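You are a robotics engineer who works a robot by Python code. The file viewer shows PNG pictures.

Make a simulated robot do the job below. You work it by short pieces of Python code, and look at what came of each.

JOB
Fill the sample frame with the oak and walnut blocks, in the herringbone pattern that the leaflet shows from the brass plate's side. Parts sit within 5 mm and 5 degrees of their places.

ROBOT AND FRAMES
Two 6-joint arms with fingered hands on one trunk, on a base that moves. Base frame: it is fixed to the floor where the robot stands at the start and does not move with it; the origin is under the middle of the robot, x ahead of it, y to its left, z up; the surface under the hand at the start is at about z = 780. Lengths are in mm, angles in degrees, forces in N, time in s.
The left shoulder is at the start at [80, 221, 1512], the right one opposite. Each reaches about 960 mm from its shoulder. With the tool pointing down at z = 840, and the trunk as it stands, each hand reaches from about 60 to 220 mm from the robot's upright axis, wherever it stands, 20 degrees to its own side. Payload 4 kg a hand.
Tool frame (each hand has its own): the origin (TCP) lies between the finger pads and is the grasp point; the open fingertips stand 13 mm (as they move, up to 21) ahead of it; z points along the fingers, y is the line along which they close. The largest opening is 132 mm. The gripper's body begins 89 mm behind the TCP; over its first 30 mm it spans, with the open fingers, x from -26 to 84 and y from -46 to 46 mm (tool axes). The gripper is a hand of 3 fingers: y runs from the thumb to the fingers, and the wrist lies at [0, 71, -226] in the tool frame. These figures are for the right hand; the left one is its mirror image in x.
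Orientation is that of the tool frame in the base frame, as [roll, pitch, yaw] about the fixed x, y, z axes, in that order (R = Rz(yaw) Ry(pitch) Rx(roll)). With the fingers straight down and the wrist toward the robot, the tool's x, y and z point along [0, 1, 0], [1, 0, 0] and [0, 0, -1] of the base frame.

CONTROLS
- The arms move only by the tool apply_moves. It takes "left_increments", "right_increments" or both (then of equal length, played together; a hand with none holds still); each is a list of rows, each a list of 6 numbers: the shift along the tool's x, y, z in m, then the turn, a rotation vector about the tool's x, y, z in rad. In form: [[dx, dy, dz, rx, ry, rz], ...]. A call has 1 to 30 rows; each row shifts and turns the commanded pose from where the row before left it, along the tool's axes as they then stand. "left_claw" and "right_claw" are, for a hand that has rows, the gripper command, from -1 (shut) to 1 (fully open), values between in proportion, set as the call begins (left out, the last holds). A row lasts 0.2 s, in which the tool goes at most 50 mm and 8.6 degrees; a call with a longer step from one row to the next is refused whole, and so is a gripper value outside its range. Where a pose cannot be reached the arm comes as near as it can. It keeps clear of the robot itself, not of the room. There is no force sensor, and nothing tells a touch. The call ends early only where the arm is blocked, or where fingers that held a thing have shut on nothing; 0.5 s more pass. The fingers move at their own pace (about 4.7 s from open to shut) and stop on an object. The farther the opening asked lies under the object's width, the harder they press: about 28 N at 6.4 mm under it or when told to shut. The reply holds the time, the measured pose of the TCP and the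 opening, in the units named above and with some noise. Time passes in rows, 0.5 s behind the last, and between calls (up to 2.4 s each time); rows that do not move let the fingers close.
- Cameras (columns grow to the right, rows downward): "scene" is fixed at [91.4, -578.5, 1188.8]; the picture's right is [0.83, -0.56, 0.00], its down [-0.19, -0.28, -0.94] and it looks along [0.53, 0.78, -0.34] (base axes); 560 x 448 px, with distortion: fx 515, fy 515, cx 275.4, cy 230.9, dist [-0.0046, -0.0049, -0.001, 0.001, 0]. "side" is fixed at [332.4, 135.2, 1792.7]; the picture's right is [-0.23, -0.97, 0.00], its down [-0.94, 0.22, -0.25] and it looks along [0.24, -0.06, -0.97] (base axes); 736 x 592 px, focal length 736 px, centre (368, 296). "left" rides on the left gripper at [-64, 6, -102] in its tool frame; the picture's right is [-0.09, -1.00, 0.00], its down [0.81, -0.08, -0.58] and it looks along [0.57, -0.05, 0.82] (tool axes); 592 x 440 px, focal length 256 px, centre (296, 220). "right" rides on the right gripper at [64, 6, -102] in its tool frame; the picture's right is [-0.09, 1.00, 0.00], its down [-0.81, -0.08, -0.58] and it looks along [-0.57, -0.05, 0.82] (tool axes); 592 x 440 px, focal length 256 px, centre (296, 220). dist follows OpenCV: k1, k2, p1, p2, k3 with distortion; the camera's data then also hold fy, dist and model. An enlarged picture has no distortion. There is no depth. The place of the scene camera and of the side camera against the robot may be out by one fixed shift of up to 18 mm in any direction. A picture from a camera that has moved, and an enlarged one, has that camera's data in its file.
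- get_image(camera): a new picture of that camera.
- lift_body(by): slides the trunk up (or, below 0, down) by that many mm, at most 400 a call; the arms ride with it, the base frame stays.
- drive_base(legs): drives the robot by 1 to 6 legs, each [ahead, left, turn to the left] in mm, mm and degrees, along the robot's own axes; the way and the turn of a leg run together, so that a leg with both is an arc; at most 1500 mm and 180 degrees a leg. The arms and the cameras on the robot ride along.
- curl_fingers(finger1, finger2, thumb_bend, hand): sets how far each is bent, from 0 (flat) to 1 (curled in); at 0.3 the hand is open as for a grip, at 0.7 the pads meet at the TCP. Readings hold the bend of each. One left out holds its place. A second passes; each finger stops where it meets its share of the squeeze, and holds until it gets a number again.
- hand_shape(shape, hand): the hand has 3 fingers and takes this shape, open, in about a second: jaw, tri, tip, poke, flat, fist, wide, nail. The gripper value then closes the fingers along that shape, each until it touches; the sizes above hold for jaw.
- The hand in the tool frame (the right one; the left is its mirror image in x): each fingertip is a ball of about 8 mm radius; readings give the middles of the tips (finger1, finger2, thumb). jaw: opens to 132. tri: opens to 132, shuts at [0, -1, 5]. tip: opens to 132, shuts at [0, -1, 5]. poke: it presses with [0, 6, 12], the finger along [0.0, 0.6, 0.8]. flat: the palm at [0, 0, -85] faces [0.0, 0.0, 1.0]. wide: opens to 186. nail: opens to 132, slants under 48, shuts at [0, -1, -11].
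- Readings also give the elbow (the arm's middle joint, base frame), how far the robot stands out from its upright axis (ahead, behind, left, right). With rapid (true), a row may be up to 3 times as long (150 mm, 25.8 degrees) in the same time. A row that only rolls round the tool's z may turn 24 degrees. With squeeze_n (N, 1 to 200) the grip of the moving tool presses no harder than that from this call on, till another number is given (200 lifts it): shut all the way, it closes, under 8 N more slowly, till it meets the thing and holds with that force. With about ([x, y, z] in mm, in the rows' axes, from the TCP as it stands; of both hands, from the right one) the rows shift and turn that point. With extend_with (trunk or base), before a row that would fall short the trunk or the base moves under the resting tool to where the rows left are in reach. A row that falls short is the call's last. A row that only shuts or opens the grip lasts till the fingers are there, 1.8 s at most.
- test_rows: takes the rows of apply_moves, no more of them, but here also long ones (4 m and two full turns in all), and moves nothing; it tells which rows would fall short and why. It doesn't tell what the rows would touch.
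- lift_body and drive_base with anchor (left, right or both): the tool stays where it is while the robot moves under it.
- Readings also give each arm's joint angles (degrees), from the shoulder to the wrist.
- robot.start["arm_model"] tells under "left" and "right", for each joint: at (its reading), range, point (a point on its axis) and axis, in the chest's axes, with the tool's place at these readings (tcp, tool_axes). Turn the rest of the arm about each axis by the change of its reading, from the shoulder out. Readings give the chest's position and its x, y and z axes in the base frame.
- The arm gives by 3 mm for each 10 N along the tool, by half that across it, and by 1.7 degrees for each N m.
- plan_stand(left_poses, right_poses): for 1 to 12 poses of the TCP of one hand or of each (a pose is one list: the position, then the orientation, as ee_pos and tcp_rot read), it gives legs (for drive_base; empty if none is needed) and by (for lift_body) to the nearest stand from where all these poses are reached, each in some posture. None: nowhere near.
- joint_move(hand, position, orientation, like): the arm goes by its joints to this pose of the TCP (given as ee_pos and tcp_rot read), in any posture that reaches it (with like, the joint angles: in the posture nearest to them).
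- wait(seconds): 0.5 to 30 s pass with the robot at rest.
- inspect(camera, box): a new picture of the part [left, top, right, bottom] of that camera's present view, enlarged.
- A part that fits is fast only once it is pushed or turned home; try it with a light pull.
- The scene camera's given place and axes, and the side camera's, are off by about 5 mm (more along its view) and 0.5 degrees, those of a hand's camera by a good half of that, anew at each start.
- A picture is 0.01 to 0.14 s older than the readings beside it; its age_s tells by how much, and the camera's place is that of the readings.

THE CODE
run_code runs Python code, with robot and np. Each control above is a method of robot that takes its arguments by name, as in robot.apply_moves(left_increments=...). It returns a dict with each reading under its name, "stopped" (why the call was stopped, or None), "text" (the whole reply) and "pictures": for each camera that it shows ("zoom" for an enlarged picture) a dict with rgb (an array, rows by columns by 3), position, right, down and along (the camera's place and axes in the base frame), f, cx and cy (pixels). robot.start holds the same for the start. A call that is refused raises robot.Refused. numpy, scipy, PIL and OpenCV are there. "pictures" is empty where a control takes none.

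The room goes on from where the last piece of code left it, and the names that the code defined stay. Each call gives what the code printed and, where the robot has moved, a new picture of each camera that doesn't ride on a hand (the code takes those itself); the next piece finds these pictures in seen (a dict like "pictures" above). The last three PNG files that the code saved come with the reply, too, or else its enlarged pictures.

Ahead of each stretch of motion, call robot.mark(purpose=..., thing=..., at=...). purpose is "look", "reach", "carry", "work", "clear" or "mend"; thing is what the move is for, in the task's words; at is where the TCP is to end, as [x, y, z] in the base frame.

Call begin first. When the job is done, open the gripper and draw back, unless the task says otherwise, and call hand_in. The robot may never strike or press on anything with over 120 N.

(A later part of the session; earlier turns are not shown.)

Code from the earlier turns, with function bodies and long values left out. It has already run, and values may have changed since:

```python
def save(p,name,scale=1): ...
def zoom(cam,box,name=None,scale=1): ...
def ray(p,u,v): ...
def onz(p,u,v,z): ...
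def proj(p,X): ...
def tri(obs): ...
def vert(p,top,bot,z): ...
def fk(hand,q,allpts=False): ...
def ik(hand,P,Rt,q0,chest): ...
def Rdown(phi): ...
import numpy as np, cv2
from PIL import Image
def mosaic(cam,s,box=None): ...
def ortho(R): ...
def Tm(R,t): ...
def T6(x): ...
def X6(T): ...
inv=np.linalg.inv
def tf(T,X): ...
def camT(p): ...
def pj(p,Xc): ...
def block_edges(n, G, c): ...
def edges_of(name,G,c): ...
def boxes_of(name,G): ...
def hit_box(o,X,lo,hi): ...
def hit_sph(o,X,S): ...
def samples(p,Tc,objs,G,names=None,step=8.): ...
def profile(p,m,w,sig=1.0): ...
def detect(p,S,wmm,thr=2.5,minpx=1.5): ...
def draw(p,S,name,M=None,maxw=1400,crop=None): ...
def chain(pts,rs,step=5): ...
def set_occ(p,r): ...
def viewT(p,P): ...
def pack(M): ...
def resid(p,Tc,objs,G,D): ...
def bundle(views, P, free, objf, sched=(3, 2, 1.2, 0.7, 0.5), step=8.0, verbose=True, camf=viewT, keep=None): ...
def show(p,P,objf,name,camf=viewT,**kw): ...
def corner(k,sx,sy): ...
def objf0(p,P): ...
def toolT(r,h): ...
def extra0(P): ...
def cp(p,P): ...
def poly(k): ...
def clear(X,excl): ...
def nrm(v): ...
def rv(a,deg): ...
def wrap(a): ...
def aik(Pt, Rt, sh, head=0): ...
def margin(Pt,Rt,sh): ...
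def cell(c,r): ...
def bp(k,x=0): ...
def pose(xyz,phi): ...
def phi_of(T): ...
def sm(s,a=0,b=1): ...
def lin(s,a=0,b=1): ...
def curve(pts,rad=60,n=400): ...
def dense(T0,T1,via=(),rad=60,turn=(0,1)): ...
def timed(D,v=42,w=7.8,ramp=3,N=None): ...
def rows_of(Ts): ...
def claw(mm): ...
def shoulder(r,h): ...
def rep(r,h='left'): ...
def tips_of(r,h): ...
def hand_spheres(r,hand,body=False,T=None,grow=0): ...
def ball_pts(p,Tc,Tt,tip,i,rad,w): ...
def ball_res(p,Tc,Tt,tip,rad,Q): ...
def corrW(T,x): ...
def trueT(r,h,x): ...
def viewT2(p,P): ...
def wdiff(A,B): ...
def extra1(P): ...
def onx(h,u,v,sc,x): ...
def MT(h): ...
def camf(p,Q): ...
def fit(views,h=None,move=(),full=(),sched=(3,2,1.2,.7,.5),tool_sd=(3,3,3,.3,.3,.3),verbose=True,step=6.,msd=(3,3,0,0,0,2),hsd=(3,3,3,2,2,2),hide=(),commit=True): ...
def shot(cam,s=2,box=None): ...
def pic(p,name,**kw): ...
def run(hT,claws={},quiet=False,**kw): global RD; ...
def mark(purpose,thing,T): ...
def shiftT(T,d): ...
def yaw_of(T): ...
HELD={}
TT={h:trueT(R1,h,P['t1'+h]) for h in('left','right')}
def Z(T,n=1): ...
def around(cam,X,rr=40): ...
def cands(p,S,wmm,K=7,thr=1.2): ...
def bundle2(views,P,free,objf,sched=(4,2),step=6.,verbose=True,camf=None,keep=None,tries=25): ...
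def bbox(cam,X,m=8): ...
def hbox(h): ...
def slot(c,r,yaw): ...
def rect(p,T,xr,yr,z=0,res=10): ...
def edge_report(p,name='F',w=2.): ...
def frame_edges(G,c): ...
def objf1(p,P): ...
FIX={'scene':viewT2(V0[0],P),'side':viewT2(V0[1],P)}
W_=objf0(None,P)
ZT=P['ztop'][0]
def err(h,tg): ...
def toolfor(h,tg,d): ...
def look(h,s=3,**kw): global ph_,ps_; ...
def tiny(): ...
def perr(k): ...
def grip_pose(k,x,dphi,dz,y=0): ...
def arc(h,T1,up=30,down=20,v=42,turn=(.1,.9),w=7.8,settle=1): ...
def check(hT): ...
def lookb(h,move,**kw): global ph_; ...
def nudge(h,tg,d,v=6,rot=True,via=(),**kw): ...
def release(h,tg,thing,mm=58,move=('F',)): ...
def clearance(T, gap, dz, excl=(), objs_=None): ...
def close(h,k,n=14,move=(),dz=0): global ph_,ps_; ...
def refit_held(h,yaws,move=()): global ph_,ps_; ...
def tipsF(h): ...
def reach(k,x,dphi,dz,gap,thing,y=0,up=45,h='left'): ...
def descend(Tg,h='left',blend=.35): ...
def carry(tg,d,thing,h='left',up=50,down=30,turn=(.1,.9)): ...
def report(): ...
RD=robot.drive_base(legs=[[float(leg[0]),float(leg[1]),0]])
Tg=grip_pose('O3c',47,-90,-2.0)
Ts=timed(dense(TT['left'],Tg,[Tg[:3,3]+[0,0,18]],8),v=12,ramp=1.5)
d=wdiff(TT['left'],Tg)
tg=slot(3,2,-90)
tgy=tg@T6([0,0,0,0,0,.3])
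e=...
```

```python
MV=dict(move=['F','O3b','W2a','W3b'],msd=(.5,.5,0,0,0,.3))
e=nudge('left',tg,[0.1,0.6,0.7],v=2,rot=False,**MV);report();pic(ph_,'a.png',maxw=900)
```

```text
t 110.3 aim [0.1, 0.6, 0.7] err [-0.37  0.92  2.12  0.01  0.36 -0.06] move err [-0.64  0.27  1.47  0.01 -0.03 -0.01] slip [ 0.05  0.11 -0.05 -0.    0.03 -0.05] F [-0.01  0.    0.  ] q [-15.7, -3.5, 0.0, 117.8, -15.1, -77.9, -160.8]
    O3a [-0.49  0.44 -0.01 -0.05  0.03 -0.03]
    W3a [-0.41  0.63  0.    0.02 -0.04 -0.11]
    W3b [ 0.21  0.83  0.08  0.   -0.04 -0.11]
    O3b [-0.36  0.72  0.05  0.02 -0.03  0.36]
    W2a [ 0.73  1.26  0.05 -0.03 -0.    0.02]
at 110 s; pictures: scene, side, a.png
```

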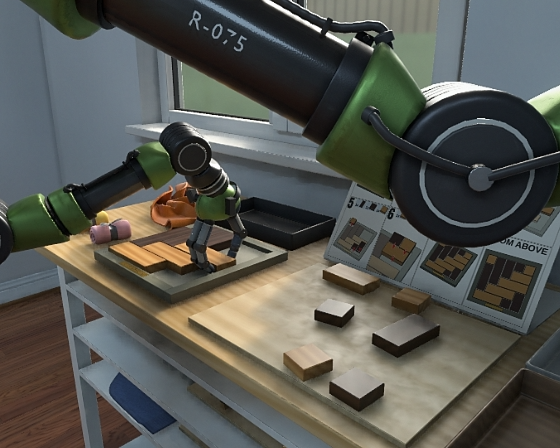

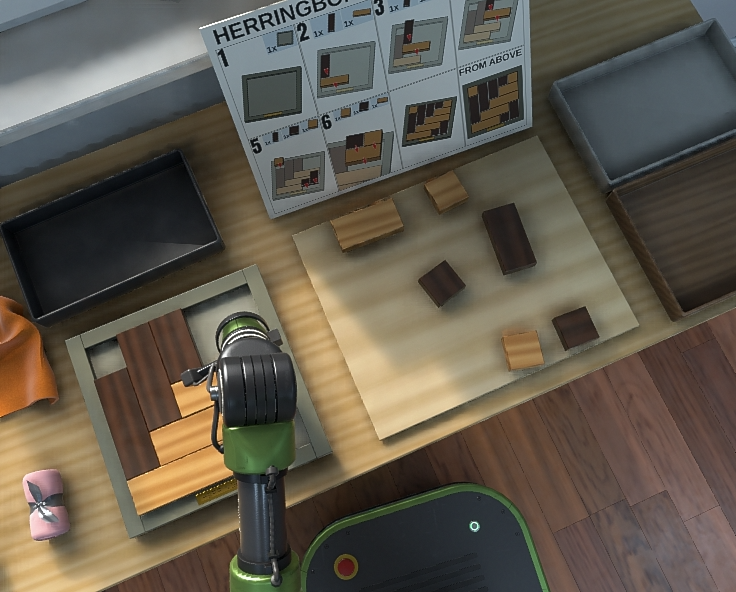

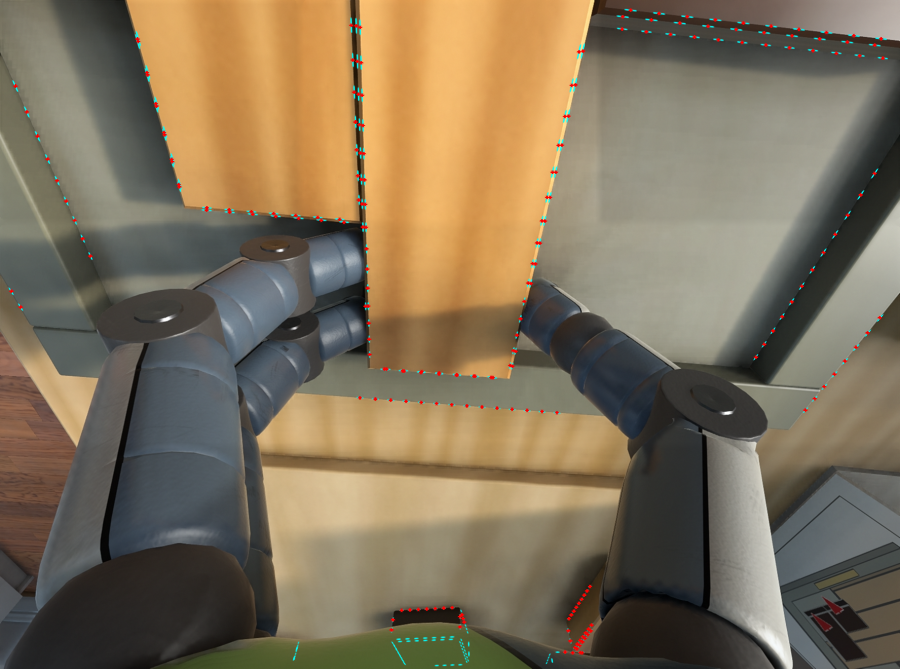

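```python
release('left',tg,"long oak block",mm=58,move=('F','W3b','O3b','W2a'));report();tiny()
s=shoulder(RD,'left')
for n,T in [('W1b',grip_pose('W1b',0,-90,.6)),('O1b',grip_pose('O1b',0,-90,.6)),('W2b',grip_pose('W2b',0,180,.6)),('W2b across',grip_pose('W2b',-14,-90,.6)),('O1a',grip_pose('O1a',0,-90,.6)),('W1a',grip_pose('W1a',0,-90,.6)),('O2',grip_pose('O2',0,-90,.6)),
  ('0,4',pose(tf(slot(0,4,0),[0,0,14]),280)),('0,4 hi',pose(tf(slot(0,4,0),[0,0,35]),280)),('3,0',pose(tf(slot(3,0,0),[0,0,14]),190)),('3,4',pose(tf(slot(3,4,0),[0,0,6]),190)),('4,4',pose(tf(slot(4,4,0),[0,0,6]),190))]:
    print(n,aik(T[:3,3],T[:3,:3],s))
```

```text
left F:43/43 O3b:40/40 W2a:32/32 O3c:74/74 all 239 / 301 med 0.037
scene F:117/118 W3b:17/24 O3b:79/85 W2a:15/20 O3c:40/40 all 420 / 439 med 0.040
   tool [ 0.1  -0.22 -0.47  0.07  0.03  0.  ] sd [0.05 0.06 0.04 0.02 0.03 0.01]
   F [ 0.    0.01  0.    0.    0.   -0.  ] sd [0.04 0.05 0.03]
   W3b [ 0.01  0.02  0.    0.    0.   -0.01] sd [0.1  0.13 0.08]
   O3b [-0.02 -0.01  0.    0.    0.   -0.02] sd [0.03 0.06 0.04]
   W2a [ 0. -0.  0.  0.  0. -0.] sd [0.24 0.07 0.06]
   O3c [-0.52  0.67  0.06 -0.05  0.02 -0.09] sd [0.06 0.07 0.05 0.05 0.11 0.05]
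   true tool [525.37 251.92 808.5  178.86   1.75 -80.6 ] minus reading [-0.63  0.42  0.3  -0.17  0.11  0.01]
placed O3c [-0.4   0.75  0.06 -0.05  0.02 -0.09] gap 57.6 t 111.5
    O3a [-0.49  0.44 -0.01 -0.05  0.03 -0.03]
    W3a [-0.41  0.63  0.    0.02 -0.04 -0.11]
    W3b [ 0.23  0.85  0.08  0.   -0.04 -0.12]
    O3b [-0.38  0.71  0.05  0.02 -0.03  0.33]
    W2a [ 0.73  1.25  0.05 -0.03 -0.    0.02]
    O3c [-0.4   0.75  0.06 -0.05  0.02 -0.09]
W1b (array([ -59.76,   32.51,    0.  ,   67.47,  -36.61,  -83.73, -114.08]), np.float64(638.547278201696))
O1b (array([ -55.8 ,   18.32,    0.  ,   89.82,  -31.23,  -82.84, -130.06]), np.float64(561.7233888531288))
W2b (array([ -45.14,   41.59,    0.  ,   51.6 ,  -31.62,  -68.01, -125.51]), np.float64(678.5850731685942))
W2b across (None, np.float64(762.4449627652419))
O1a (array([ -35.88,   51.36,    0.  ,   33.26,  -34.42,  -61.69, -118.88]), np.float64(708.6654536988317))
W1a (array([ -41.4 ,   25.1 ,    0.  ,   79.54,  -35.75,  -86.24, -118.56]), np.float64(599.884518421829))
O2 (array([ -26.55,   30.13,    0.  ,   71.44,  -23.1 ,  -68.83, -143.31]), np.float64(626.6097421407864))
0,4 (array([   9.68,   18.1 ,    0.  ,   92.93,  -42.06, -106.31, -103.8 ]), np.float64(549.2982990488514))
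0,4 hi (array([   9.68,   19.02,    0.  ,   95.22,  -42.74, -108.69, -106.08]), np.float64(539.8528040619914))
3,0 (array([  -8.73,  -19.79,    0.  ,  134.64,  -12.24,  -76.88, -162.62]), np.float64(347.70582567268696))
3,4 (array([  -0.37,    8.39,    0.  ,  104.9 ,   -6.91,  -74.07, -170.12]), np.float64(497.73185052850135))
4,4 (array([  -6.62,   10.01,    0.  ,  102.79,  -11.01,  -74.48, -164.14]), np.float64(507.23524196077267))
at 112 s; pictures: scene, side, a.png
```

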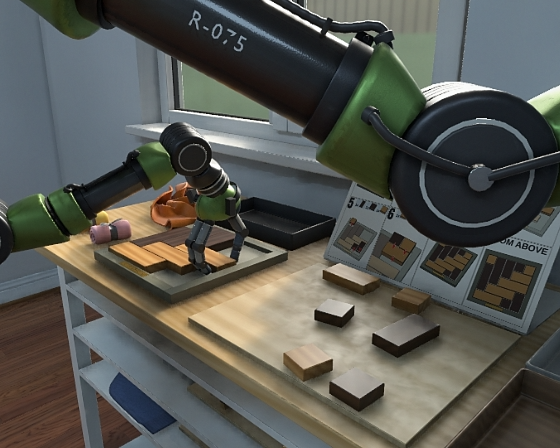

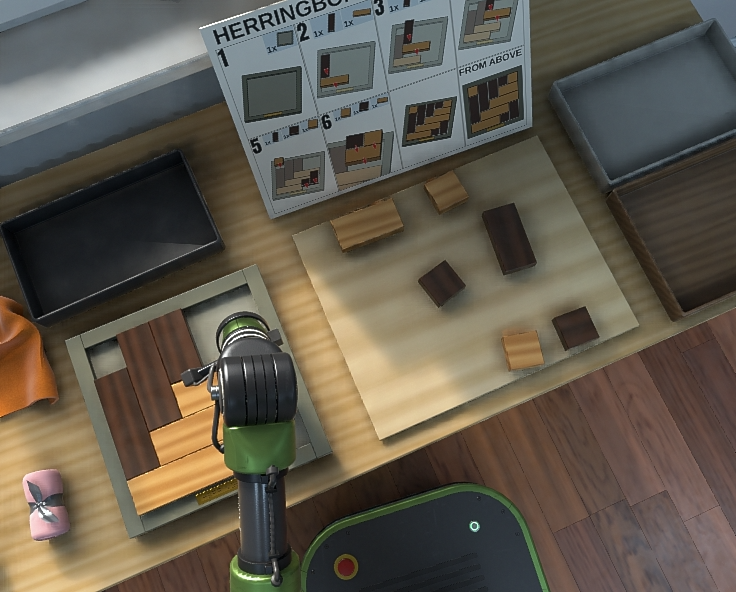

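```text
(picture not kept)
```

```python
pd=shot('side',4,[320,160,620,380]);pd['Tc']=FIX['side'];tl=[]
for k in ('O1a','O1b','W1a','W1b'):
    im=rect(pd,Tm(W_['F'][:3,:3],W_[k][:3,3]),(-38,38),(-38,38),0,4);c=im[90:210,90:210];im=np.clip((im-c.mean((0,1)))*(28/c.mean(2).std())+128,0,255).astype(np.uint8).copy();cv2.putText(im,k,(5,18),0,.6,(255,0,0),2);tl.append(im)
Image.fromarray(np.hstack(tl)).save('a.png')
T=grip_pose('O1b',0,0,1);print([z for z in range(1100,1590,10) if min(margin(T[:3,3]+[0,0,d],T[:3,:3],np.r_[s[:2],z])[0] for d in(0,))>0],clearance(T,58,1))
```

```text
[1390, 1400, 1410, 1420, 1430, 1440] [[(5.0, 'O1b'), (12.7, 'W1b')], [(5.0, 'O1b'), (8.5, 'W1b')], [(5.2, 'O1b'), (85.9, 'W1b')]]
at 112 s; pictures: a.png
```

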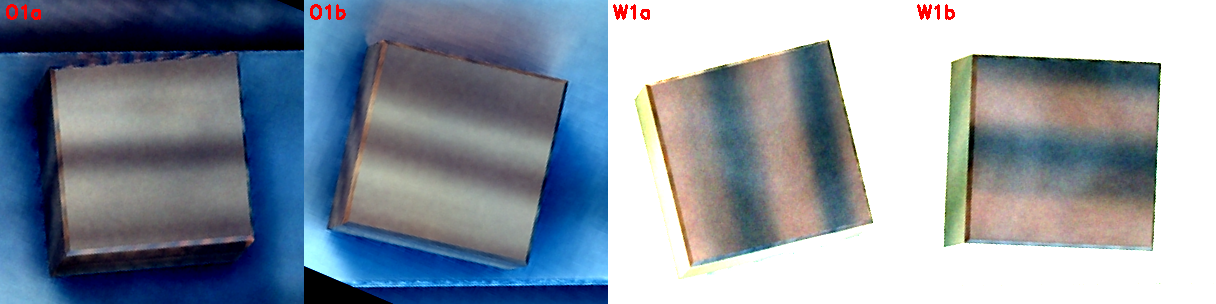

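```python
Tg=reach('W1a',0,-90,1.5,58,"walnut square")
d=descend(Tg)
if abs(d[2])<1.0: close('left','W1a',12)
pic(ph_,'a.png',maxw=700)
```

```text
[[(5.0, 'W1a'), (70.2, 'O1b')], [(5.0, 'W1a'), (60.0, 'W2b')], [(5.2, 'W1a'), (49.2, 'O2')]]
t 114.3 stopped None base [55.4, 80.2, 3.8] chest z 1307.2
left [585.3, -21.5, 825.3] [-179.6, 0.1, -66.4] gap 58.0 tips [[-11.2, 36.7, 5.0], [12.7, 36.4, 4.8], [-0.6, -38.1, 4.4]] q [-45.5, 25.0, 0.0, 83.2, -36.1, -89.0, -120.1]
["left joints allow a turn about the tool's z of: [50.0, -50.0]"]
left W1a:51/67 all 207 / 246 med 0.035
   tool [-0.12  1.17 -1.6   0.05 -0.07 -0.02] sd [0.09 0.09 0.06 0.03 0.04 0.04]
   W1a [-0.09  0.49  0.    0.    0.   -0.03] sd [0.08 0.08 0.14]
   true tool [ 585.6   -19.36  827.18 -179.92    0.02  -66.36] minus reading [ 0.3   2.14  1.88 -0.2   0.26  0.03]
off [-0.03  0.68 17.4   0.05 -0.07  0.  ]
at grip [ 0.58  0.44 -1.14  0.04 -0.05 -0.01]
at 115 s; pictures: scene, side, a.png
```

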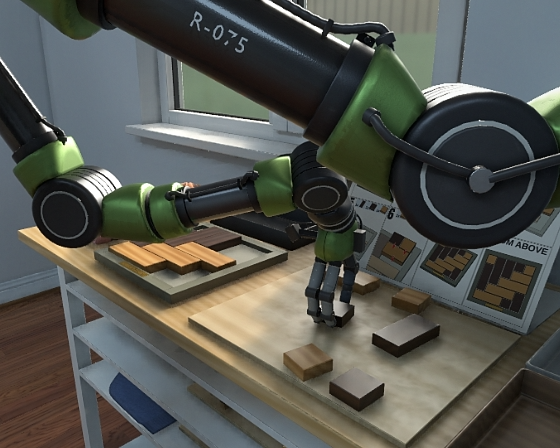

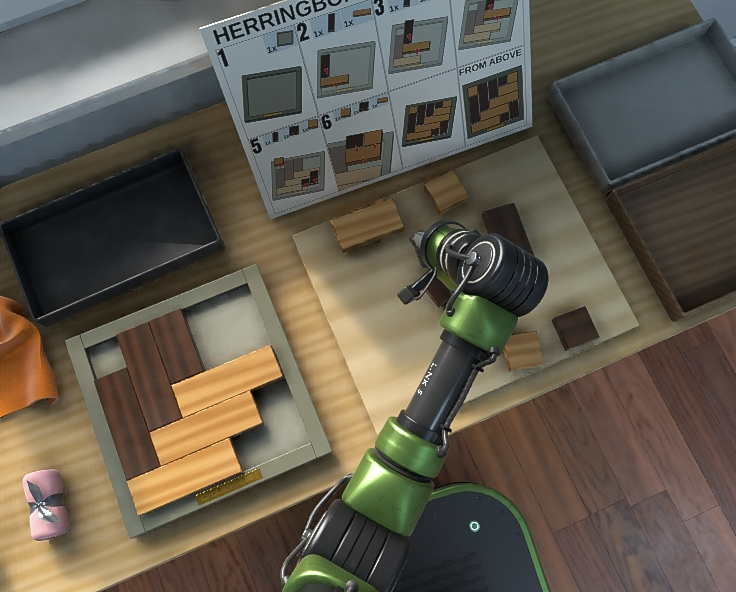

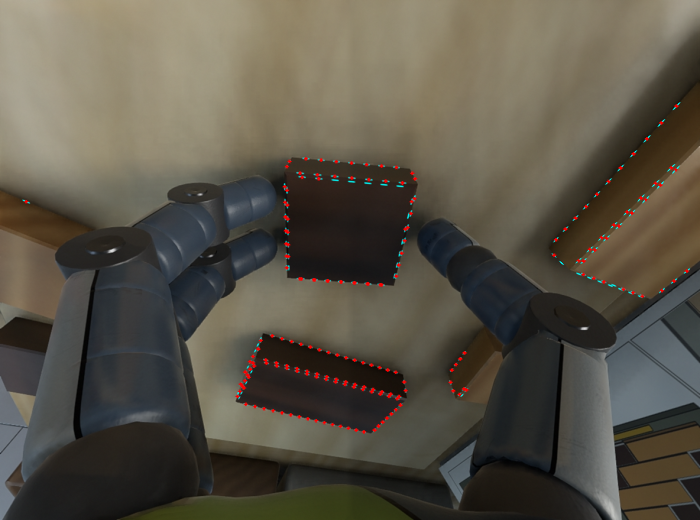

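```python
def lookb(h,move,**kw):
    global ph_,ps_
    ph_=shot(h,3);ps_=shot('scene',4,bbox('scene',TT[h][:3,3]+np.array([[x,y,z] for x in(-60,60) for y in(-60,60) for z in(0,-40)])))
    return fit([ph_,ps_],h,move=move,msd=kw.pop('msd',(1,1,0,0,0,1)),**kw)
lookb('left',['W1a']);dz=TT['left'][2,3]-ZT;print(dz)
def close(h,k,n=14,move=(),dz=0):
    global ph_,ps_
    T1=shiftT(TT[h],[0,0,dz])
    run({h:[TT[h]]+[T1]*6 if dz else Z(TT[h])},{h:0},squeeze_n=n)
    HELD[h]=(k,inv(TT[h])@W_.pop(k))
    ph_=shot(h,3);ps_=shot('scene',4,bbox('scene',hbox(h)))
    fit([ph_,ps_],h,move=move,sched=(4,));print('in hand',X6(HELD[h][1]),[(sum(m['o']==k for m in p['M']),sum(m['o']==k for m in p['S'])) for p in(ph_,ps_)])
close('left','W1a',12,dz=(1.2-dz) if dz<0.5 else 0);pic(ph_,'a.png',maxw=700)
```

```text
left W1a:57/67 all 203 / 220 med 0.025
scene W1a:16/28 all 106 / 126 med 0.077
   tool [ 0.13 -0.52 -0.22  0.08 -0.07  0.04] sd [0.08 0.07 0.07 0.03 0.04 0.04]
   W1a [ 0.11 -0.46  0.    0.    0.   -0.01] sd [0.08 0.07 0.11]
   true tool [ 586.34  -20.12  808.42 -179.84    0.06  -66.34] minus reading [ 0.14 -0.22  0.32 -0.09  0.11 -0.04]
0.13869847513126388
t 116.8 stopped None base [55.4, 80.2, 3.8] chest z 1307.1
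left [586.1, -21.9, 809.0] [-179.6, 0.1, -66.4] gap 43.5 tips [[-12.1, 29.7, 5.8], [11.8, 30.3, 5.1], [-0.4, -28.9, 4.7]] q [-45.6, 24.7, 0.0, 80.9, -36.1, -86.8, -118.5]
["left joints allow a turn about the tool's z of: [50.0, -50.0]"]
left  all 186 / 194 med 0.031
scene  all 59 / 73 med 0.060
   tool [ 0.27 -0.72  0.7  -0.04 -0.02 -0.07] sd [0.08 0.07 0.06 0.03 0.05 0.04]
   held [-0.5   0.02 -0.08  0.7  -0.03 -0.21] sd [0.04 0.07 0.1  0.24 0.19 0.12]
   true tool [ 586.61  -20.85  810.19 -179.83    0.02  -66.41] minus reading [ 0.51  1.05  1.19 -0.17  0.18 -0.01]
in hand [  -0.4     0.68    1.27 -179.45    0.09    0.25] [(43, 47), (20, 26)]
at 117 s; pictures: scene, side, a.png
```

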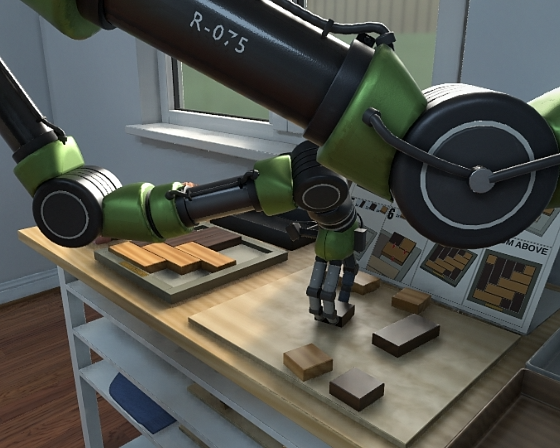

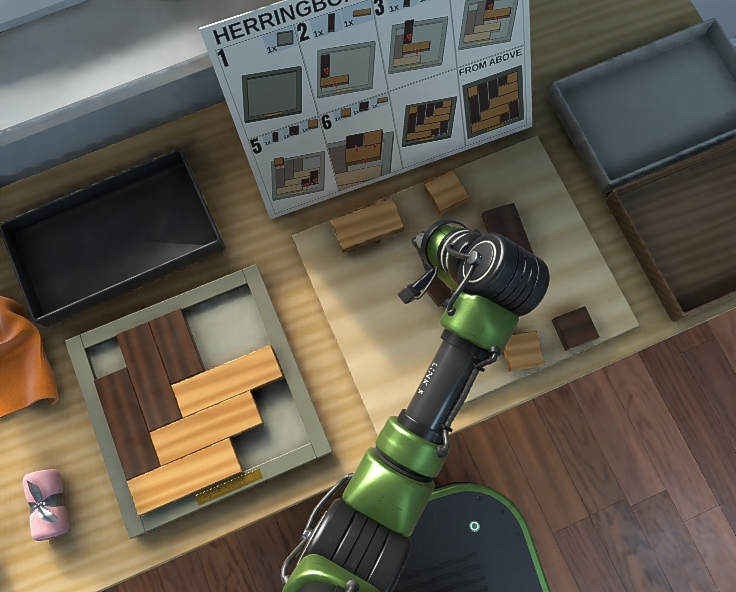

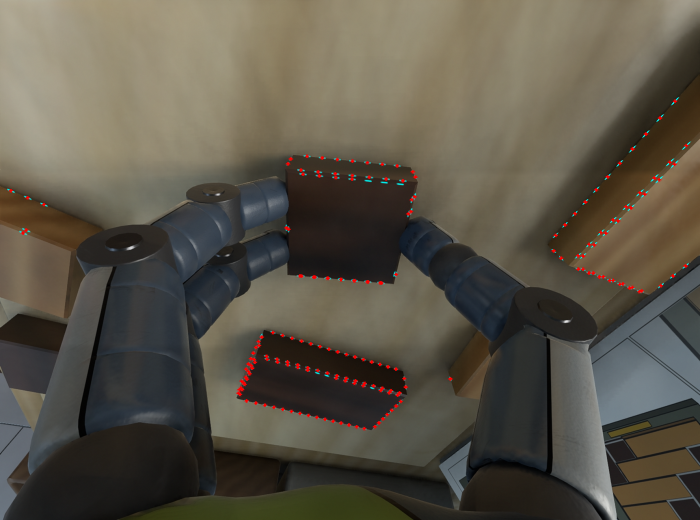

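```python
tg=slot(3,0,-90);e=carry(tg,[-1,-4,24],"walnut square",up=50,down=22);print(tipsF('left'))
MV=dict(move=['F'])
e=nudge('left',tg,[-1.6,-1.4,15.0]);print(tipsF('left'));pic(ph_,'a.png',maxw=700)
```

```text
(array([  -9.12,  -18.57,    0.  ,  135.66,  -12.39,  -79.71, -162.68]), np.float64(342.13668526450937))
t 119.9 stopped None base [55.4, 80.1, 3.8] chest z 1305.9
left [422.0, 275.2, 836.7] [179.3, 0.1, -79.5] gap 43.6 tips [[-12.1, 29.7, 5.8], [11.8, 30.3, 5.1], [0.1, -30.2, 4.1]] q [-14.2, -19.1, 0.0, 136.5, -13.4, -80.1, -161.2]
["left joints allow a turn about the tool's z of: [10.0, -60.0]"]
left F:49/58 all 288 / 443 med 0.039
scene F:150/152 all 443 / 487 med 0.037
   tool [-0.61 -1.15  0.9  -0.19  0.16  0.17] sd [0.03 0.03 0.04 0.01 0.01 0.01]
   F [ 0.06 -0.02  0.    0.    0.    0.02] sd [0.04 0.04 0.02]
   held [ 0.03  0.15 -0.1   0.11 -0.19 -0.01] sd [0.04 0.06 0.06 0.2  0.13 0.13]
   true tool [422.39 275.7  837.28 179.27  -0.07 -79.65] minus reading [ 0.39  0.5   0.58 -0.18  0.   -0.15]
err [-1.66 -5.06 24.81 -0.36  0.07  0.16] in hand [  -0.36    0.54    1.37 -179.34    0.28    0.26]
[[-127.02  -41.47   21.54]
 [-127.45  -65.37   21.57]
 [ -67.03  -53.25   21.79]]
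t 120.9 aim [-1.6, -1.4, 15.0] err [-0.52 -0.8  15.85  0.14 -0.17 -0.27] move err [ 0.96  0.78  0.9   0.1  -0.1  -0.3 ] slip [ 0.01 -0.01 -0.04  0.05  0.06  0.03] F [ 0.03 -0.01 -0.  ] q [-13.5, -19.7, 0.0, 135.4, -13.1, -78.1, -162.0]
[[-125.8   -36.92   12.61]
 [-126.42  -60.82   12.47]
 [ -65.9   -49.18   12.97]]
at 121 s; pictures: scene, side, a.png
```

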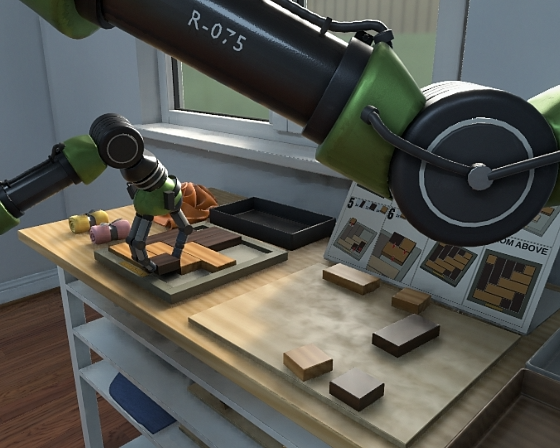

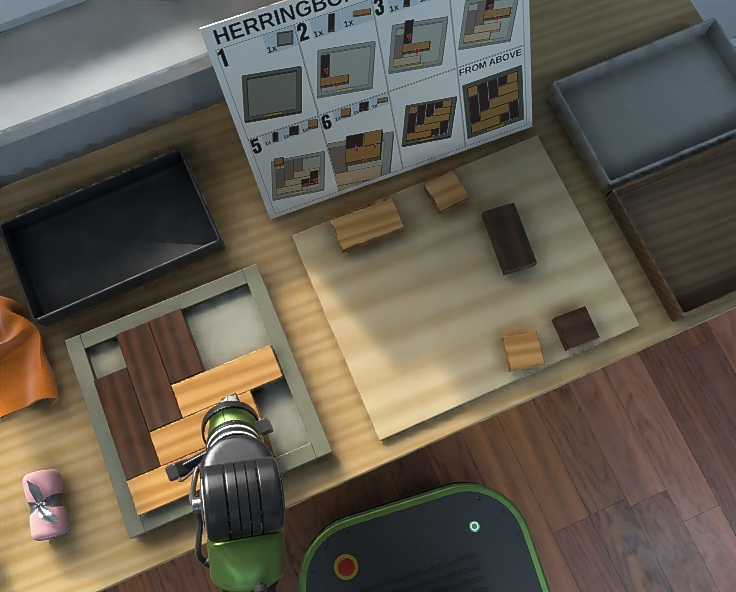

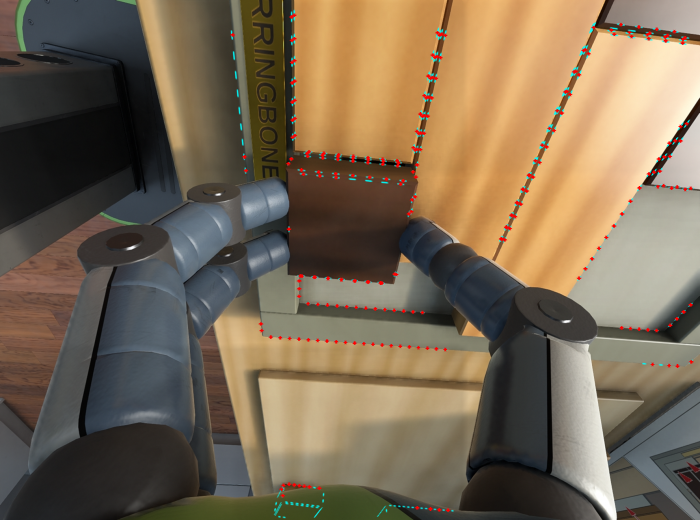

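```python
e=nudge('left',tg,[0.05,0.55,12.7],v=3,move=['F','O3b','O3a']);print(tipsF('left'));report();tiny()
```

```text
t 122.1 aim [0.05, 0.55, 12.7] err [-0.26  0.58 13.01 -0.13  0.09  0.1 ] move err [-0.27 -0.    0.32 -0.11  0.1   0.14] slip [ 0.01 -0.04 -0.    0.02 -0.04 -0.05] F [-0.   -0.02  0.  ] q [-12.9, -19.7, 0.0, 134.9, -12.8, -77.9, -162.0]
[[-125.59  -35.73    9.87]
 [-126.04  -59.64    9.83]
 [ -67.01  -47.27   10.01]]
    O3a [-0.48  0.43 -0.01 -0.05  0.03  0.01]
    W3a [-0.41  0.63  0.    0.02 -0.04 -0.11]
    W3b [ 0.23  0.85  0.08  0.   -0.04 -0.12]
    O3b [-0.24  0.81  0.05  0.02 -0.03  0.31]
    W2a [ 0.74  1.25  0.05 -0.03 -0.    0.02]
    O3c [-0.4   0.75  0.06 -0.05  0.02 -0.09]
at 122 s; pictures: scene, side, a.png
```

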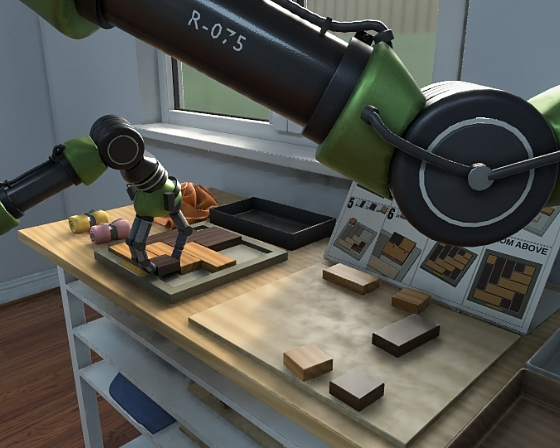

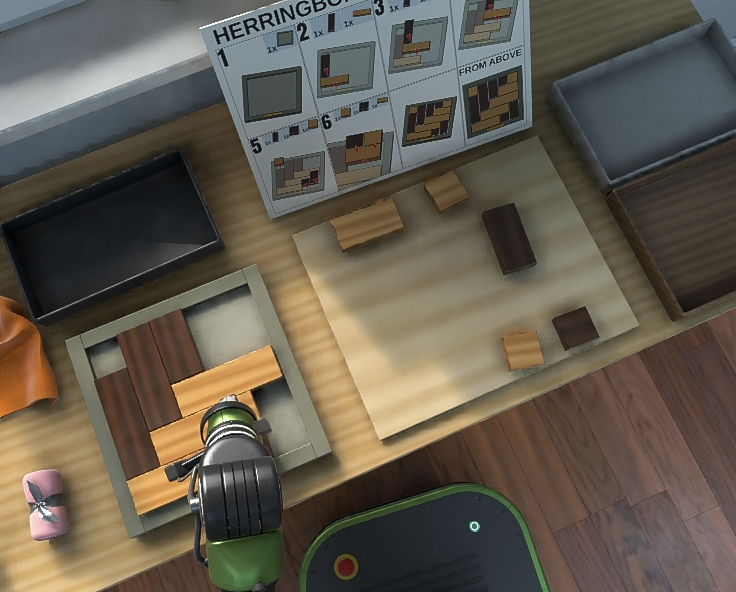

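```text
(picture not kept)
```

```python
release('left',tg,"walnut square",mm=56,move=('F','O3b'));report();pic(ps_,'a.png',maxw=900)
```

```text
left F:56/65 O3b:49/62 W1a:55/56 all 282 / 373 med 0.031
scene F:136/139 O3b:57/67 W1a:18/36 all 435 / 490 med 0.031
   tool [-0.04  0.02  0.41  0.03 -0.08  0.01] sd [0.03 0.03 0.05 0.01 0.02 0.01]
   F [0.01 0.01 0.   0.   0.   0.  ] sd [0.04 0.04 0.02]
   O3b [ 0.04 -0.03  0.    0.    0.    0.  ] sd [0.03 0.07 0.04]
   W1a [ 0.46  0.68  0.03 -0.02 -0.01  0.57] sd [0.05 0.05 0.06 0.15 0.19 0.13]
   true tool [422.8  281.55 825.94 179.26   0.15 -79.68] minus reading [-0.3   1.55 -0.16 -0.09  0.22 -0.18]
placed W1a [ 0.57  0.59  0.03 -0.02 -0.    0.57] gap 57.2 t 123.4
    O3a [-0.48  0.43 -0.01 -0.05  0.03  0.01]
    W3a [-0.41  0.63  0.    0.02 -0.04 -0.11]
    W3b [ 0.23  0.85  0.08  0.   -0.04 -0.12]
    O3b [-0.21  0.77  0.05  0.02 -0.03  0.31]
    W2a [ 0.74  1.25  0.05 -0.03 -0.    0.02]
    O3c [-0.4   0.75  0.06 -0.05  0.02 -0.09]
    W1a [ 0.57  0.59  0.03 -0.02 -0.    0.57]
at 123 s; pictures: scene, side, a.png
```

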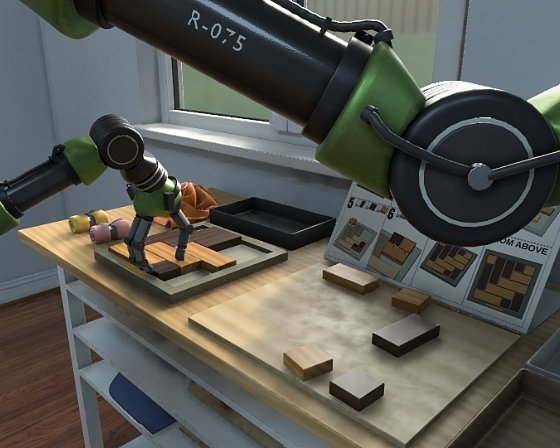

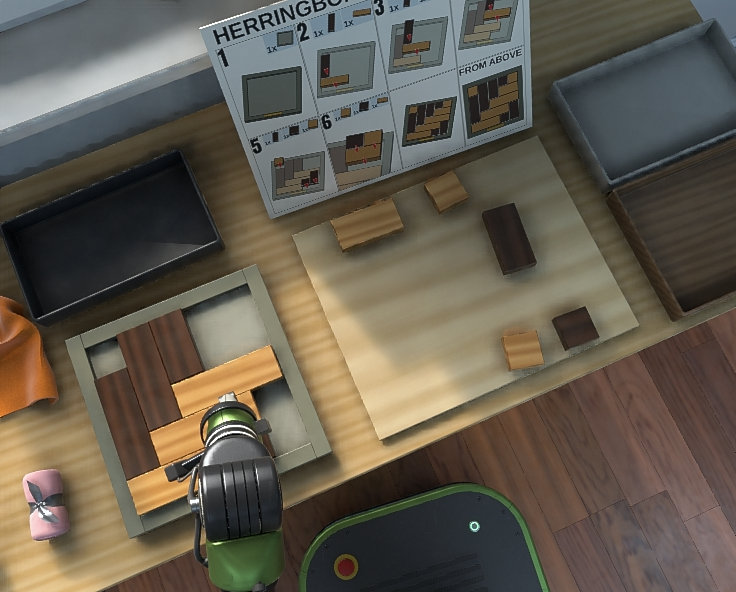

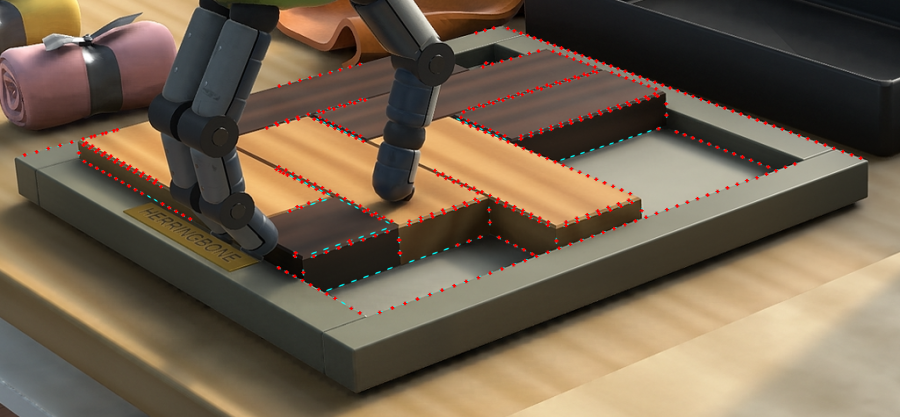

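```python
Tg=reach('W2b',0,180,1.5,108,"medium walnut block",up=35)
d=descend(Tg);dz=TT['left'][2,3]-ZT;print(dz)
assert np.abs(d[:2]).max()<3
close('left','W2b',13,dz=(1.0-dz) if (dz<0.2 or dz>1.9) else 0);pic(ph_,'a.png',maxw=700)
```

```text
[[(6.0, 'W2b'), (63.7, 'W1b')], [(6.0, 'W2b'), (57.2, 'W1b')], [(6.2, 'W2b'), (28.6, 'O1a')]]
t 127.0 stopped None base [55.4, 80.2, 3.8] chest z 1307.2
left [629.1, -132.4, 824.8] [-179.9, 0.4, -86.0] gap 108.7 tips [[-12.0, 62.2, 5.8], [12.0, 61.7, 4.5], [0.1, -63.4, 4.4]] q [-49.3, 40.9, 0.0, 56.1, -31.4, -71.3, -127.0]
["left joints allow a turn about the tool's z of: [30.0, -40.0]"]
left W2b:102/107 all 143 / 150 med 0.021
scene W2b:60/67 all 100 / 111 med 0.043
   tool [-0.31 -0.6  -4.61  0.17  0.    0.17] sd [0.1  0.05 0.06 0.09 0.06 0.03]
   W2b [-0.02 -0.02  0.    0.    0.    0.02] sd [0.06 0.03 0.05]
   true tool [ 628.6  -131.67  824.17 -179.99    0.17  -85.85] minus reading [-0.5   0.73 -0.63 -0.24  0.08  0.15]
off [-0.29 -0.58 14.39  0.17  0.    0.14]
at grip [-0.52  0.1   0.37  0.21  0.02 -0.11]
1.8670072461985683
t 129.2 stopped None base [55.4, 80.2, 3.8] chest z 1307.2
left [628.5, -131.5, 810.0] [-180.0, 0.5, -86.3] gap 90.8 tips [[-12.1, 53.8, 5.5], [12.5, 53.6, 5.2], [-0.7, -52.8, 4.2]] q [-49.3, 40.7, 0.0, 54.0, -31.7, -69.4, -126.1]
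["left joints allow a turn about the tool's z of: [30.0, -40.0]"]
left  all 116 / 119 med 0.019
scene  all 68 / 71 med 0.019
   tool [-0.07  0.24 -0.15  0.01  0.03 -0.04] sd [0.18 0.11 0.18 0.14 0.16 0.1 ]
   held [-1.37 -0.15  0.13 -0.04  0.01  0.  ] sd [0.1  0.05 0.1  0.12 0.15 0.08]
   true tool [ 628.3  -130.76  810.    179.96    0.22  -86.13] minus reading [-0.2   0.74 -0.   -0.28  0.02  0.17]
in hand [  0.29   0.86   1.74 179.75  -0.   -90.11] [(84, 87), (54, 56)]
at 129 s; pictures: scene, side, a.png
```

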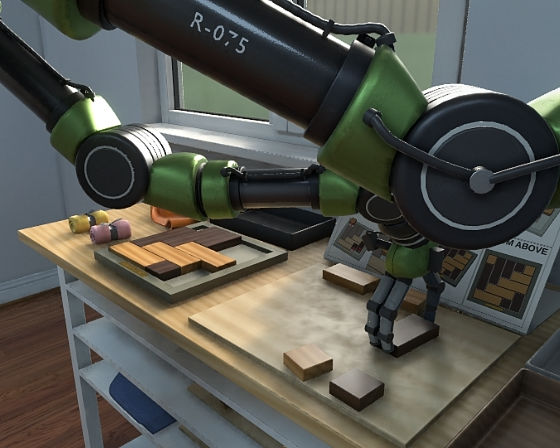

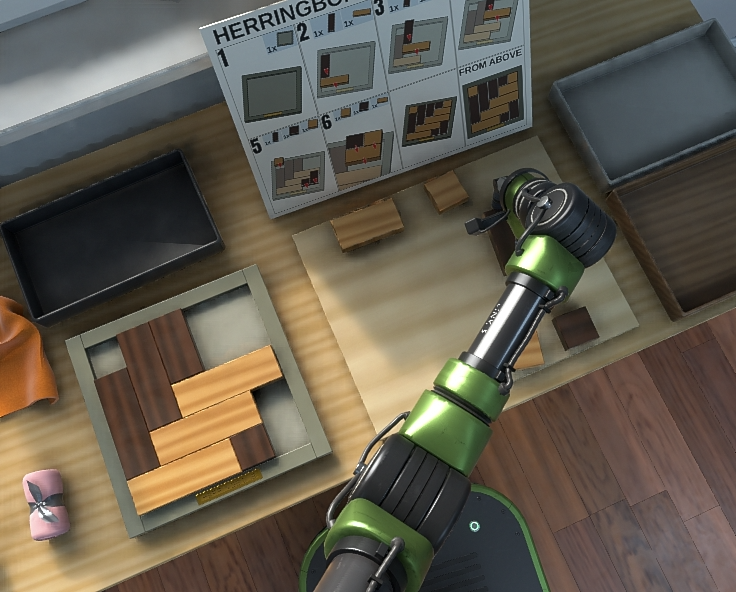

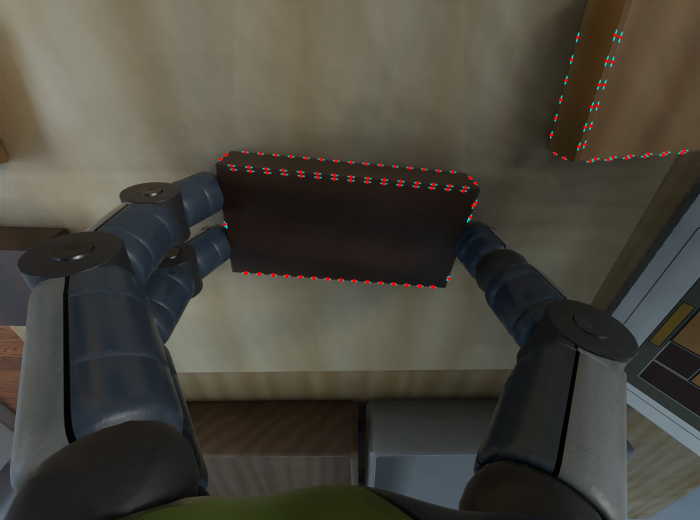

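```python
tg=slot(4,.5,0);e=carry(tg,[-1,-3,22],"medium walnut block",up=50,down=22);print(tipsF('left'))
e=nudge('left',tg,[-1.9,-1.4,15.0]);print(tipsF('left'))
e=nudge('left',tg,[-0.15,0.3,12.3],v=3,move=['F','O3c','W1a']);print(tipsF('left'));report();pic(ph_,'a.png',maxw=700)
```

```text
(array([ -16.82,  -12.65,    0.  ,  130.48,  -17.13,  -81.62, -156.54]), np.float64(370.29766984105345))
t 132.6 stopped None base [55.4, 80.1, 3.8] chest z 1307.1
left [455.7, 233.3, 833.2] [-179.9, -0.1, -80.2] gap 90.1 tips [[-12.1, 53.8, 5.5], [12.5, 53.6, 5.2], [-0.7, -52.8, 4.2]] q [-21.5, -12.9, 0.0, 130.9, -17.5, -81.6, -155.5]
["left joints allow a turn about the tool's z of: [10.0, -60.0]"]
left F:24/32 all 284 / 367 med 0.040
scene F:135/138 all 405 / 437 med 0.035
   tool [ 0.09 -1.52 -0.7  -0.42 -0.07 -0.09] sd [0.03 0.03 0.05 0.01 0.03 0.01]
   F [-0.03  0.1   0.    0.    0.    0.02] sd [0.04 0.05 0.02]
   held [ 0.36  0.02  0.17 -0.14  0.05  0.01] sd [0.06 0.03 0.05 0.08 0.06 0.05]
   true tool [455.02 233.8  834.16 180.    -0.17 -80.25] minus reading [-0.68  0.5   0.96 -0.09  0.09 -0.05]
err [-0.82 -4.51 21.47 -0.56  0.06 -0.08] in hand [  0.27   0.5    1.57 179.61  -0.05 -90.12]
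[[-126.09  -88.02   18.01]
 [-125.98 -112.62   18.09]
 [ -19.53  -99.83   19.04]]
t 133.4 aim [-1.9, -1.4, 15.0] err [-1.1  -1.79 15.11  0.25  0.11 -0.05] move err [ 0.89 -0.24  0.14  0.12  0.23 -0.09] slip [-0.03  0.   -0.03  0.09 -0.1   0.04] F [ 0.   -0.   -0.02] q [-21.6, -13.2, 0.0, 130.1, -18.1, -80.9, -155.5]
[[-126.33  -85.29   11.98]
 [-126.22 -109.89   11.74]
 [ -19.77  -97.09   12.58]]
t 134.5 aim [-0.15, 0.3, 12.3] err [-0.09  1.18 12.13 -0.19 -0.21 -0.07] move err [-0.13  0.9  -0.11 -0.02 -0.22 -0.03] slip [ 0.02 -0.02 -0.06 -0.13  0.01 -0.04] F [ 0.   -0.03  0.  ] q [-20.8, -13.7, 0.0, 130.0, -17.6, -79.6, -155.8]
[[-125.33  -82.29    8.68]
 [-125.22 -106.89    8.58]
 [ -18.78  -94.06    9.95]]
    O3a [-0.48  0.43 -0.01 -0.05  0.03  0.01]
    W3a [-0.41  0.63  0.    0.02 -0.04 -0.11]
    W3b [ 0.23  0.85  0.08  0.   -0.04 -0.12]
    O3b [-0.21  0.77  0.05  0.02 -0.03  0.31]
    W2a [ 0.74  1.25  0.05 -0.03 -0.    0.02]
    O3c [-0.37  0.83  0.06 -0.05  0.02 -0.07]
    W1a [ 0.55  0.63  0.03 -0.02 -0.    0.49]
at 135 s; pictures: scene, side, a.png
```

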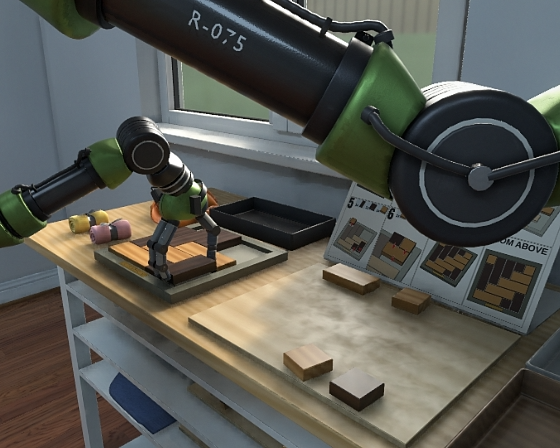

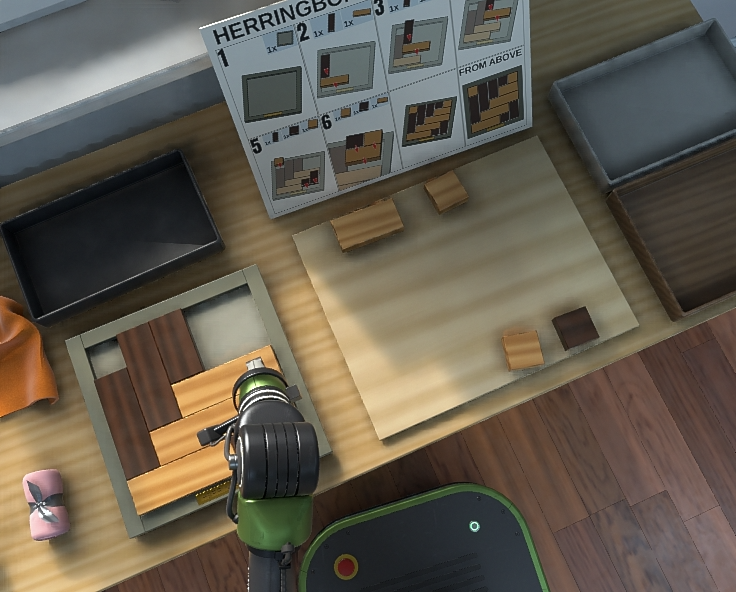

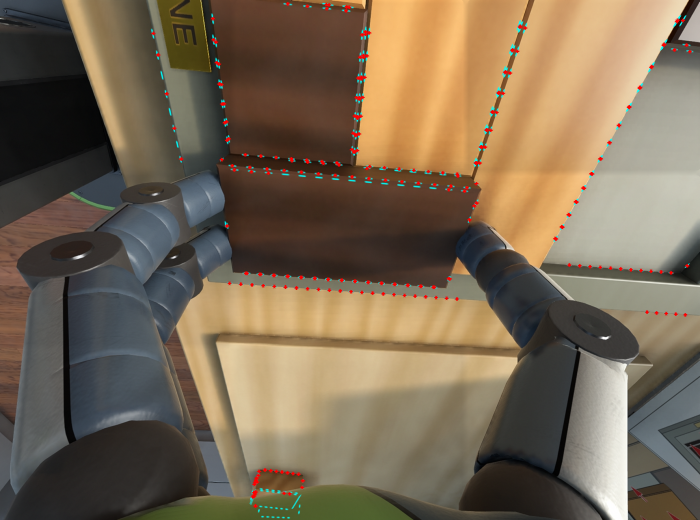

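```python
release('left',tg,"medium walnut block",mm=103,move=('F','O3c','W1a','O3b'));report();pic(ps_,'a.png',maxw=900)
```

```text
left F:40/44 O3b:36/44 O3c:64/64 W1a:46/46 W2b:81/88 all 300 / 373 med 0.041
scene F:120/124 O3b:27/27 O3c:60/60 W1a:4/8 W2b:47/52 all 382 / 408 med 0.032
   tool [ 0.16 -0.26  0.52  0.01 -0.04 -0.  ] sd [0.04 0.05 0.06 0.01 0.03 0.01]
   F [-0.   -0.01  0.    0.    0.    0.  ] sd [0.04 0.04 0.02]
   O3c [-0.01 -0.01  0.    0.    0.    0.03] sd [0.04 0.07 0.04]
   W1a [-0.05 -0.    0.    0.    0.   -0.07] sd [0.06 0.06 0.07]
   O3b [-0.03 -0.03  0.    0.    0.   -0.  ] sd [0.06 0.06 0.06]
   W2b [-0.41  1.01  0.08 -0.01  0.   -0.17] sd [0.06 0.05 0.04 0.08 0.06 0.06]
   true tool [ 454.91  239.28  825.43 -179.79    0.25  -80.24] minus reading [ 1.11  0.98  1.23 -0.26  0.04 -0.04]
placed W2b [-0.23  1.06  0.08 -0.01  0.   -0.17] gap 103.2 t 135.6
    O3a [-0.48  0.43 -0.01 -0.05  0.03  0.01]
    W3a [-0.41  0.63  0.    0.02 -0.04 -0.11]
    W3b [ 0.23  0.85  0.08  0.   -0.04 -0.12]
    O3b [-0.25  0.75  0.05  0.02 -0.03  0.31]
    W2a [ 0.74  1.25  0.05 -0.03 -0.    0.02]
    O3c [-0.39  0.82  0.06 -0.05  0.02 -0.05]
    W1a [ 0.5   0.64  0.03 -0.02 -0.    0.42]
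    W2b [-0.23  1.06  0.08 -0.01  0.   -0.17]
at 136 s; pictures: scene, side, a.png
```

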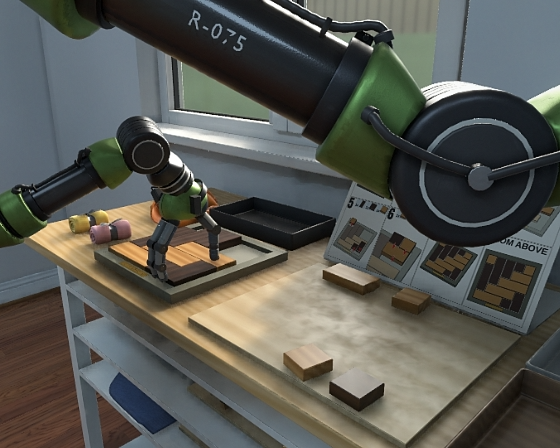

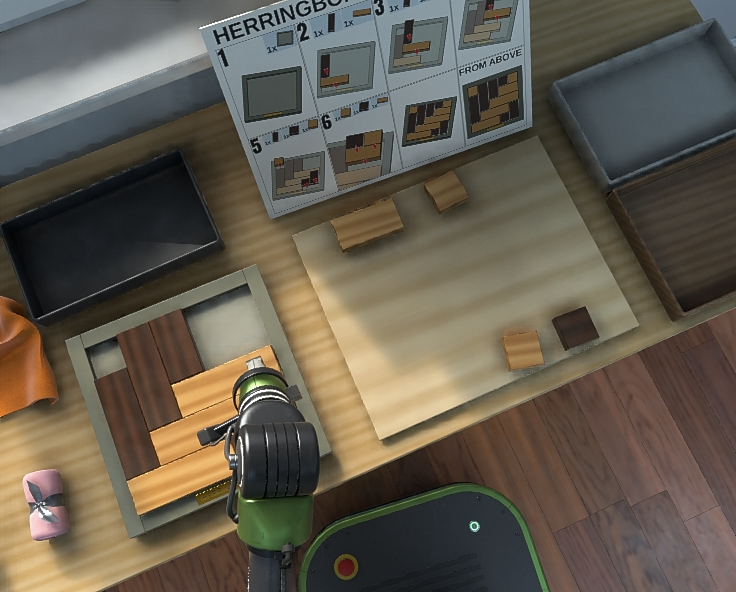

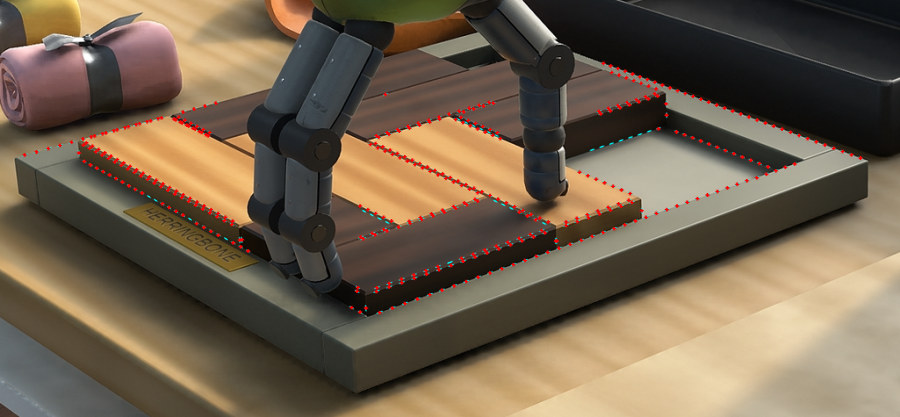

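```python
Tg=grip_pose('O1b',0,0,1.3);s2=shoulder(RD,'left')+[0,0,120]
T0_=shiftT(TT['left'],[0,0,120]);Th=shiftT(Tg,[0,0,21])
mk=lambda T0_:timed(dense(T0_,Th,[Th[:3,3]+[0,25,12]],30),w=7)
for T in mk(T0_)[1::2]+[Th,Tg]: print(T[:3,3].round(0),round(phi_of(T)),aik(T[:3,3],T[:3,:3],s2))
mark("reach","oak square",Tg)
RD=robot.lift_body(by=120);rep(RD)
for h in TT: TT[h]=toolT(RD,h)
Ts=mk(TT['left']);assert check({'left':Ts+[Tg]})
run({'left':Ts},{'left':57});lookb('left',['O1b'],sched=(5,));Tg=grip_pose('O1b',0,0,1.3);print(wdiff(TT['left'],Tg));pic(ph_,'a.png',maxw=700)
```

```text
[455. 232. 943.] 191 (array([ -18.24,  -12.54,    0.  ,  128.31,  -19.06,  -80.28, -153.33]), np.float64(381.9459255031438))
[457. 187. 929.] 202 (array([ -28.06,   -8.99,    0.  ,  122.53,  -29.65,  -85.78, -135.78]), np.float64(412.14831122234267))
[459. 125. 909.] 215 (array([ -38.09,   -2.11,    0.  ,  112.16,  -38.46,  -95.4 , -115.51]), np.float64(463.7730108798825))
[461.  63. 889.] 229 (array([ -44.91,    6.19,    0.  ,   99.19,  -41.65, -104.57,  -97.18]), np.float64(523.0174081425022))
[464.   2. 869.] 243 (array([ -49.5 ,   15.63,    0.  ,   83.41,  -39.75, -111.58,  -78.46]), np.float64(586.0836062327728))
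[466. -60. 849.] 257 (array([ -52.62,   26.81,    0.  ,   63.31,  -33.02, -114.49,  -57.88]), np.float64(650.2675561318881))
[ 467. -100.  833.] 266 (array([ -54.16,   36.64,    0.  ,   44.06,  -26.18, -111.59,  -42.66]), np.float64(693.1078829775511))
[ 467. -105.  831.] 267 (array([ -54.33,   38.23,    0.  ,   40.81,  -25.22, -110.66,  -40.63]), np.float64(698.4409229544071))
[ 467. -105.  810.] 267 (array([ -54.33,   40.88,    0.  ,   32.24,  -24.41, -105.28,  -38.01]), np.float64(709.8176804195635))
t 137.8 stopped None base [55.4, 80.2, 3.8] chest z 1425.5
left [455.7, 238.0, 945.4] [-179.7, 0.6, -80.2] gap 102.9 tips [[-12.6, 59.4, 4.7], [11.7, 59.0, 5.3], [-0.2, -61.2, 4.0]] q [-20.9, -13.7, 0.0, 130.0, -17.7, -79.7, -155.7]
t 141.2 stopped None base [55.4, 80.2, 3.8] chest z 1425.2
left [466.0, -104.0, 829.2] [179.7, 0.4, -2.5] gap 56.8 tips [[-12.0, 36.2, 4.8], [11.2, 36.4, 4.1], [-0.1, -36.9, 3.7]] q [-58.3, 36.3, 0.0, 45.1, -24.9, -112.6, -41.0]
["left joints allow a turn about the tool's z of: [130.0, -20.0]"]
left O1b:66/67 all 153 / 166 med 0.037
scene O1b:39/41 all 98 / 104 med 0.040
   tool [-0.87  0.67 -0.06 -0.4   0.26  0.24] sd [0.05 0.09 0.13 0.08 0.03 0.02]
   O1b [-0.03  0.04  0.    0.    0.    0.01] sd [0.04 0.07 0.1 ]
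   true tool [ 465.87 -104.45  830.52  179.59    0.24   -2.41] minus reading [-0.13 -0.45  1.32 -0.12 -0.15  0.09]
[-0.84  0.63 20.94 -0.4   0.26  0.23]
at 141 s; pictures: scene, side, a.png
```

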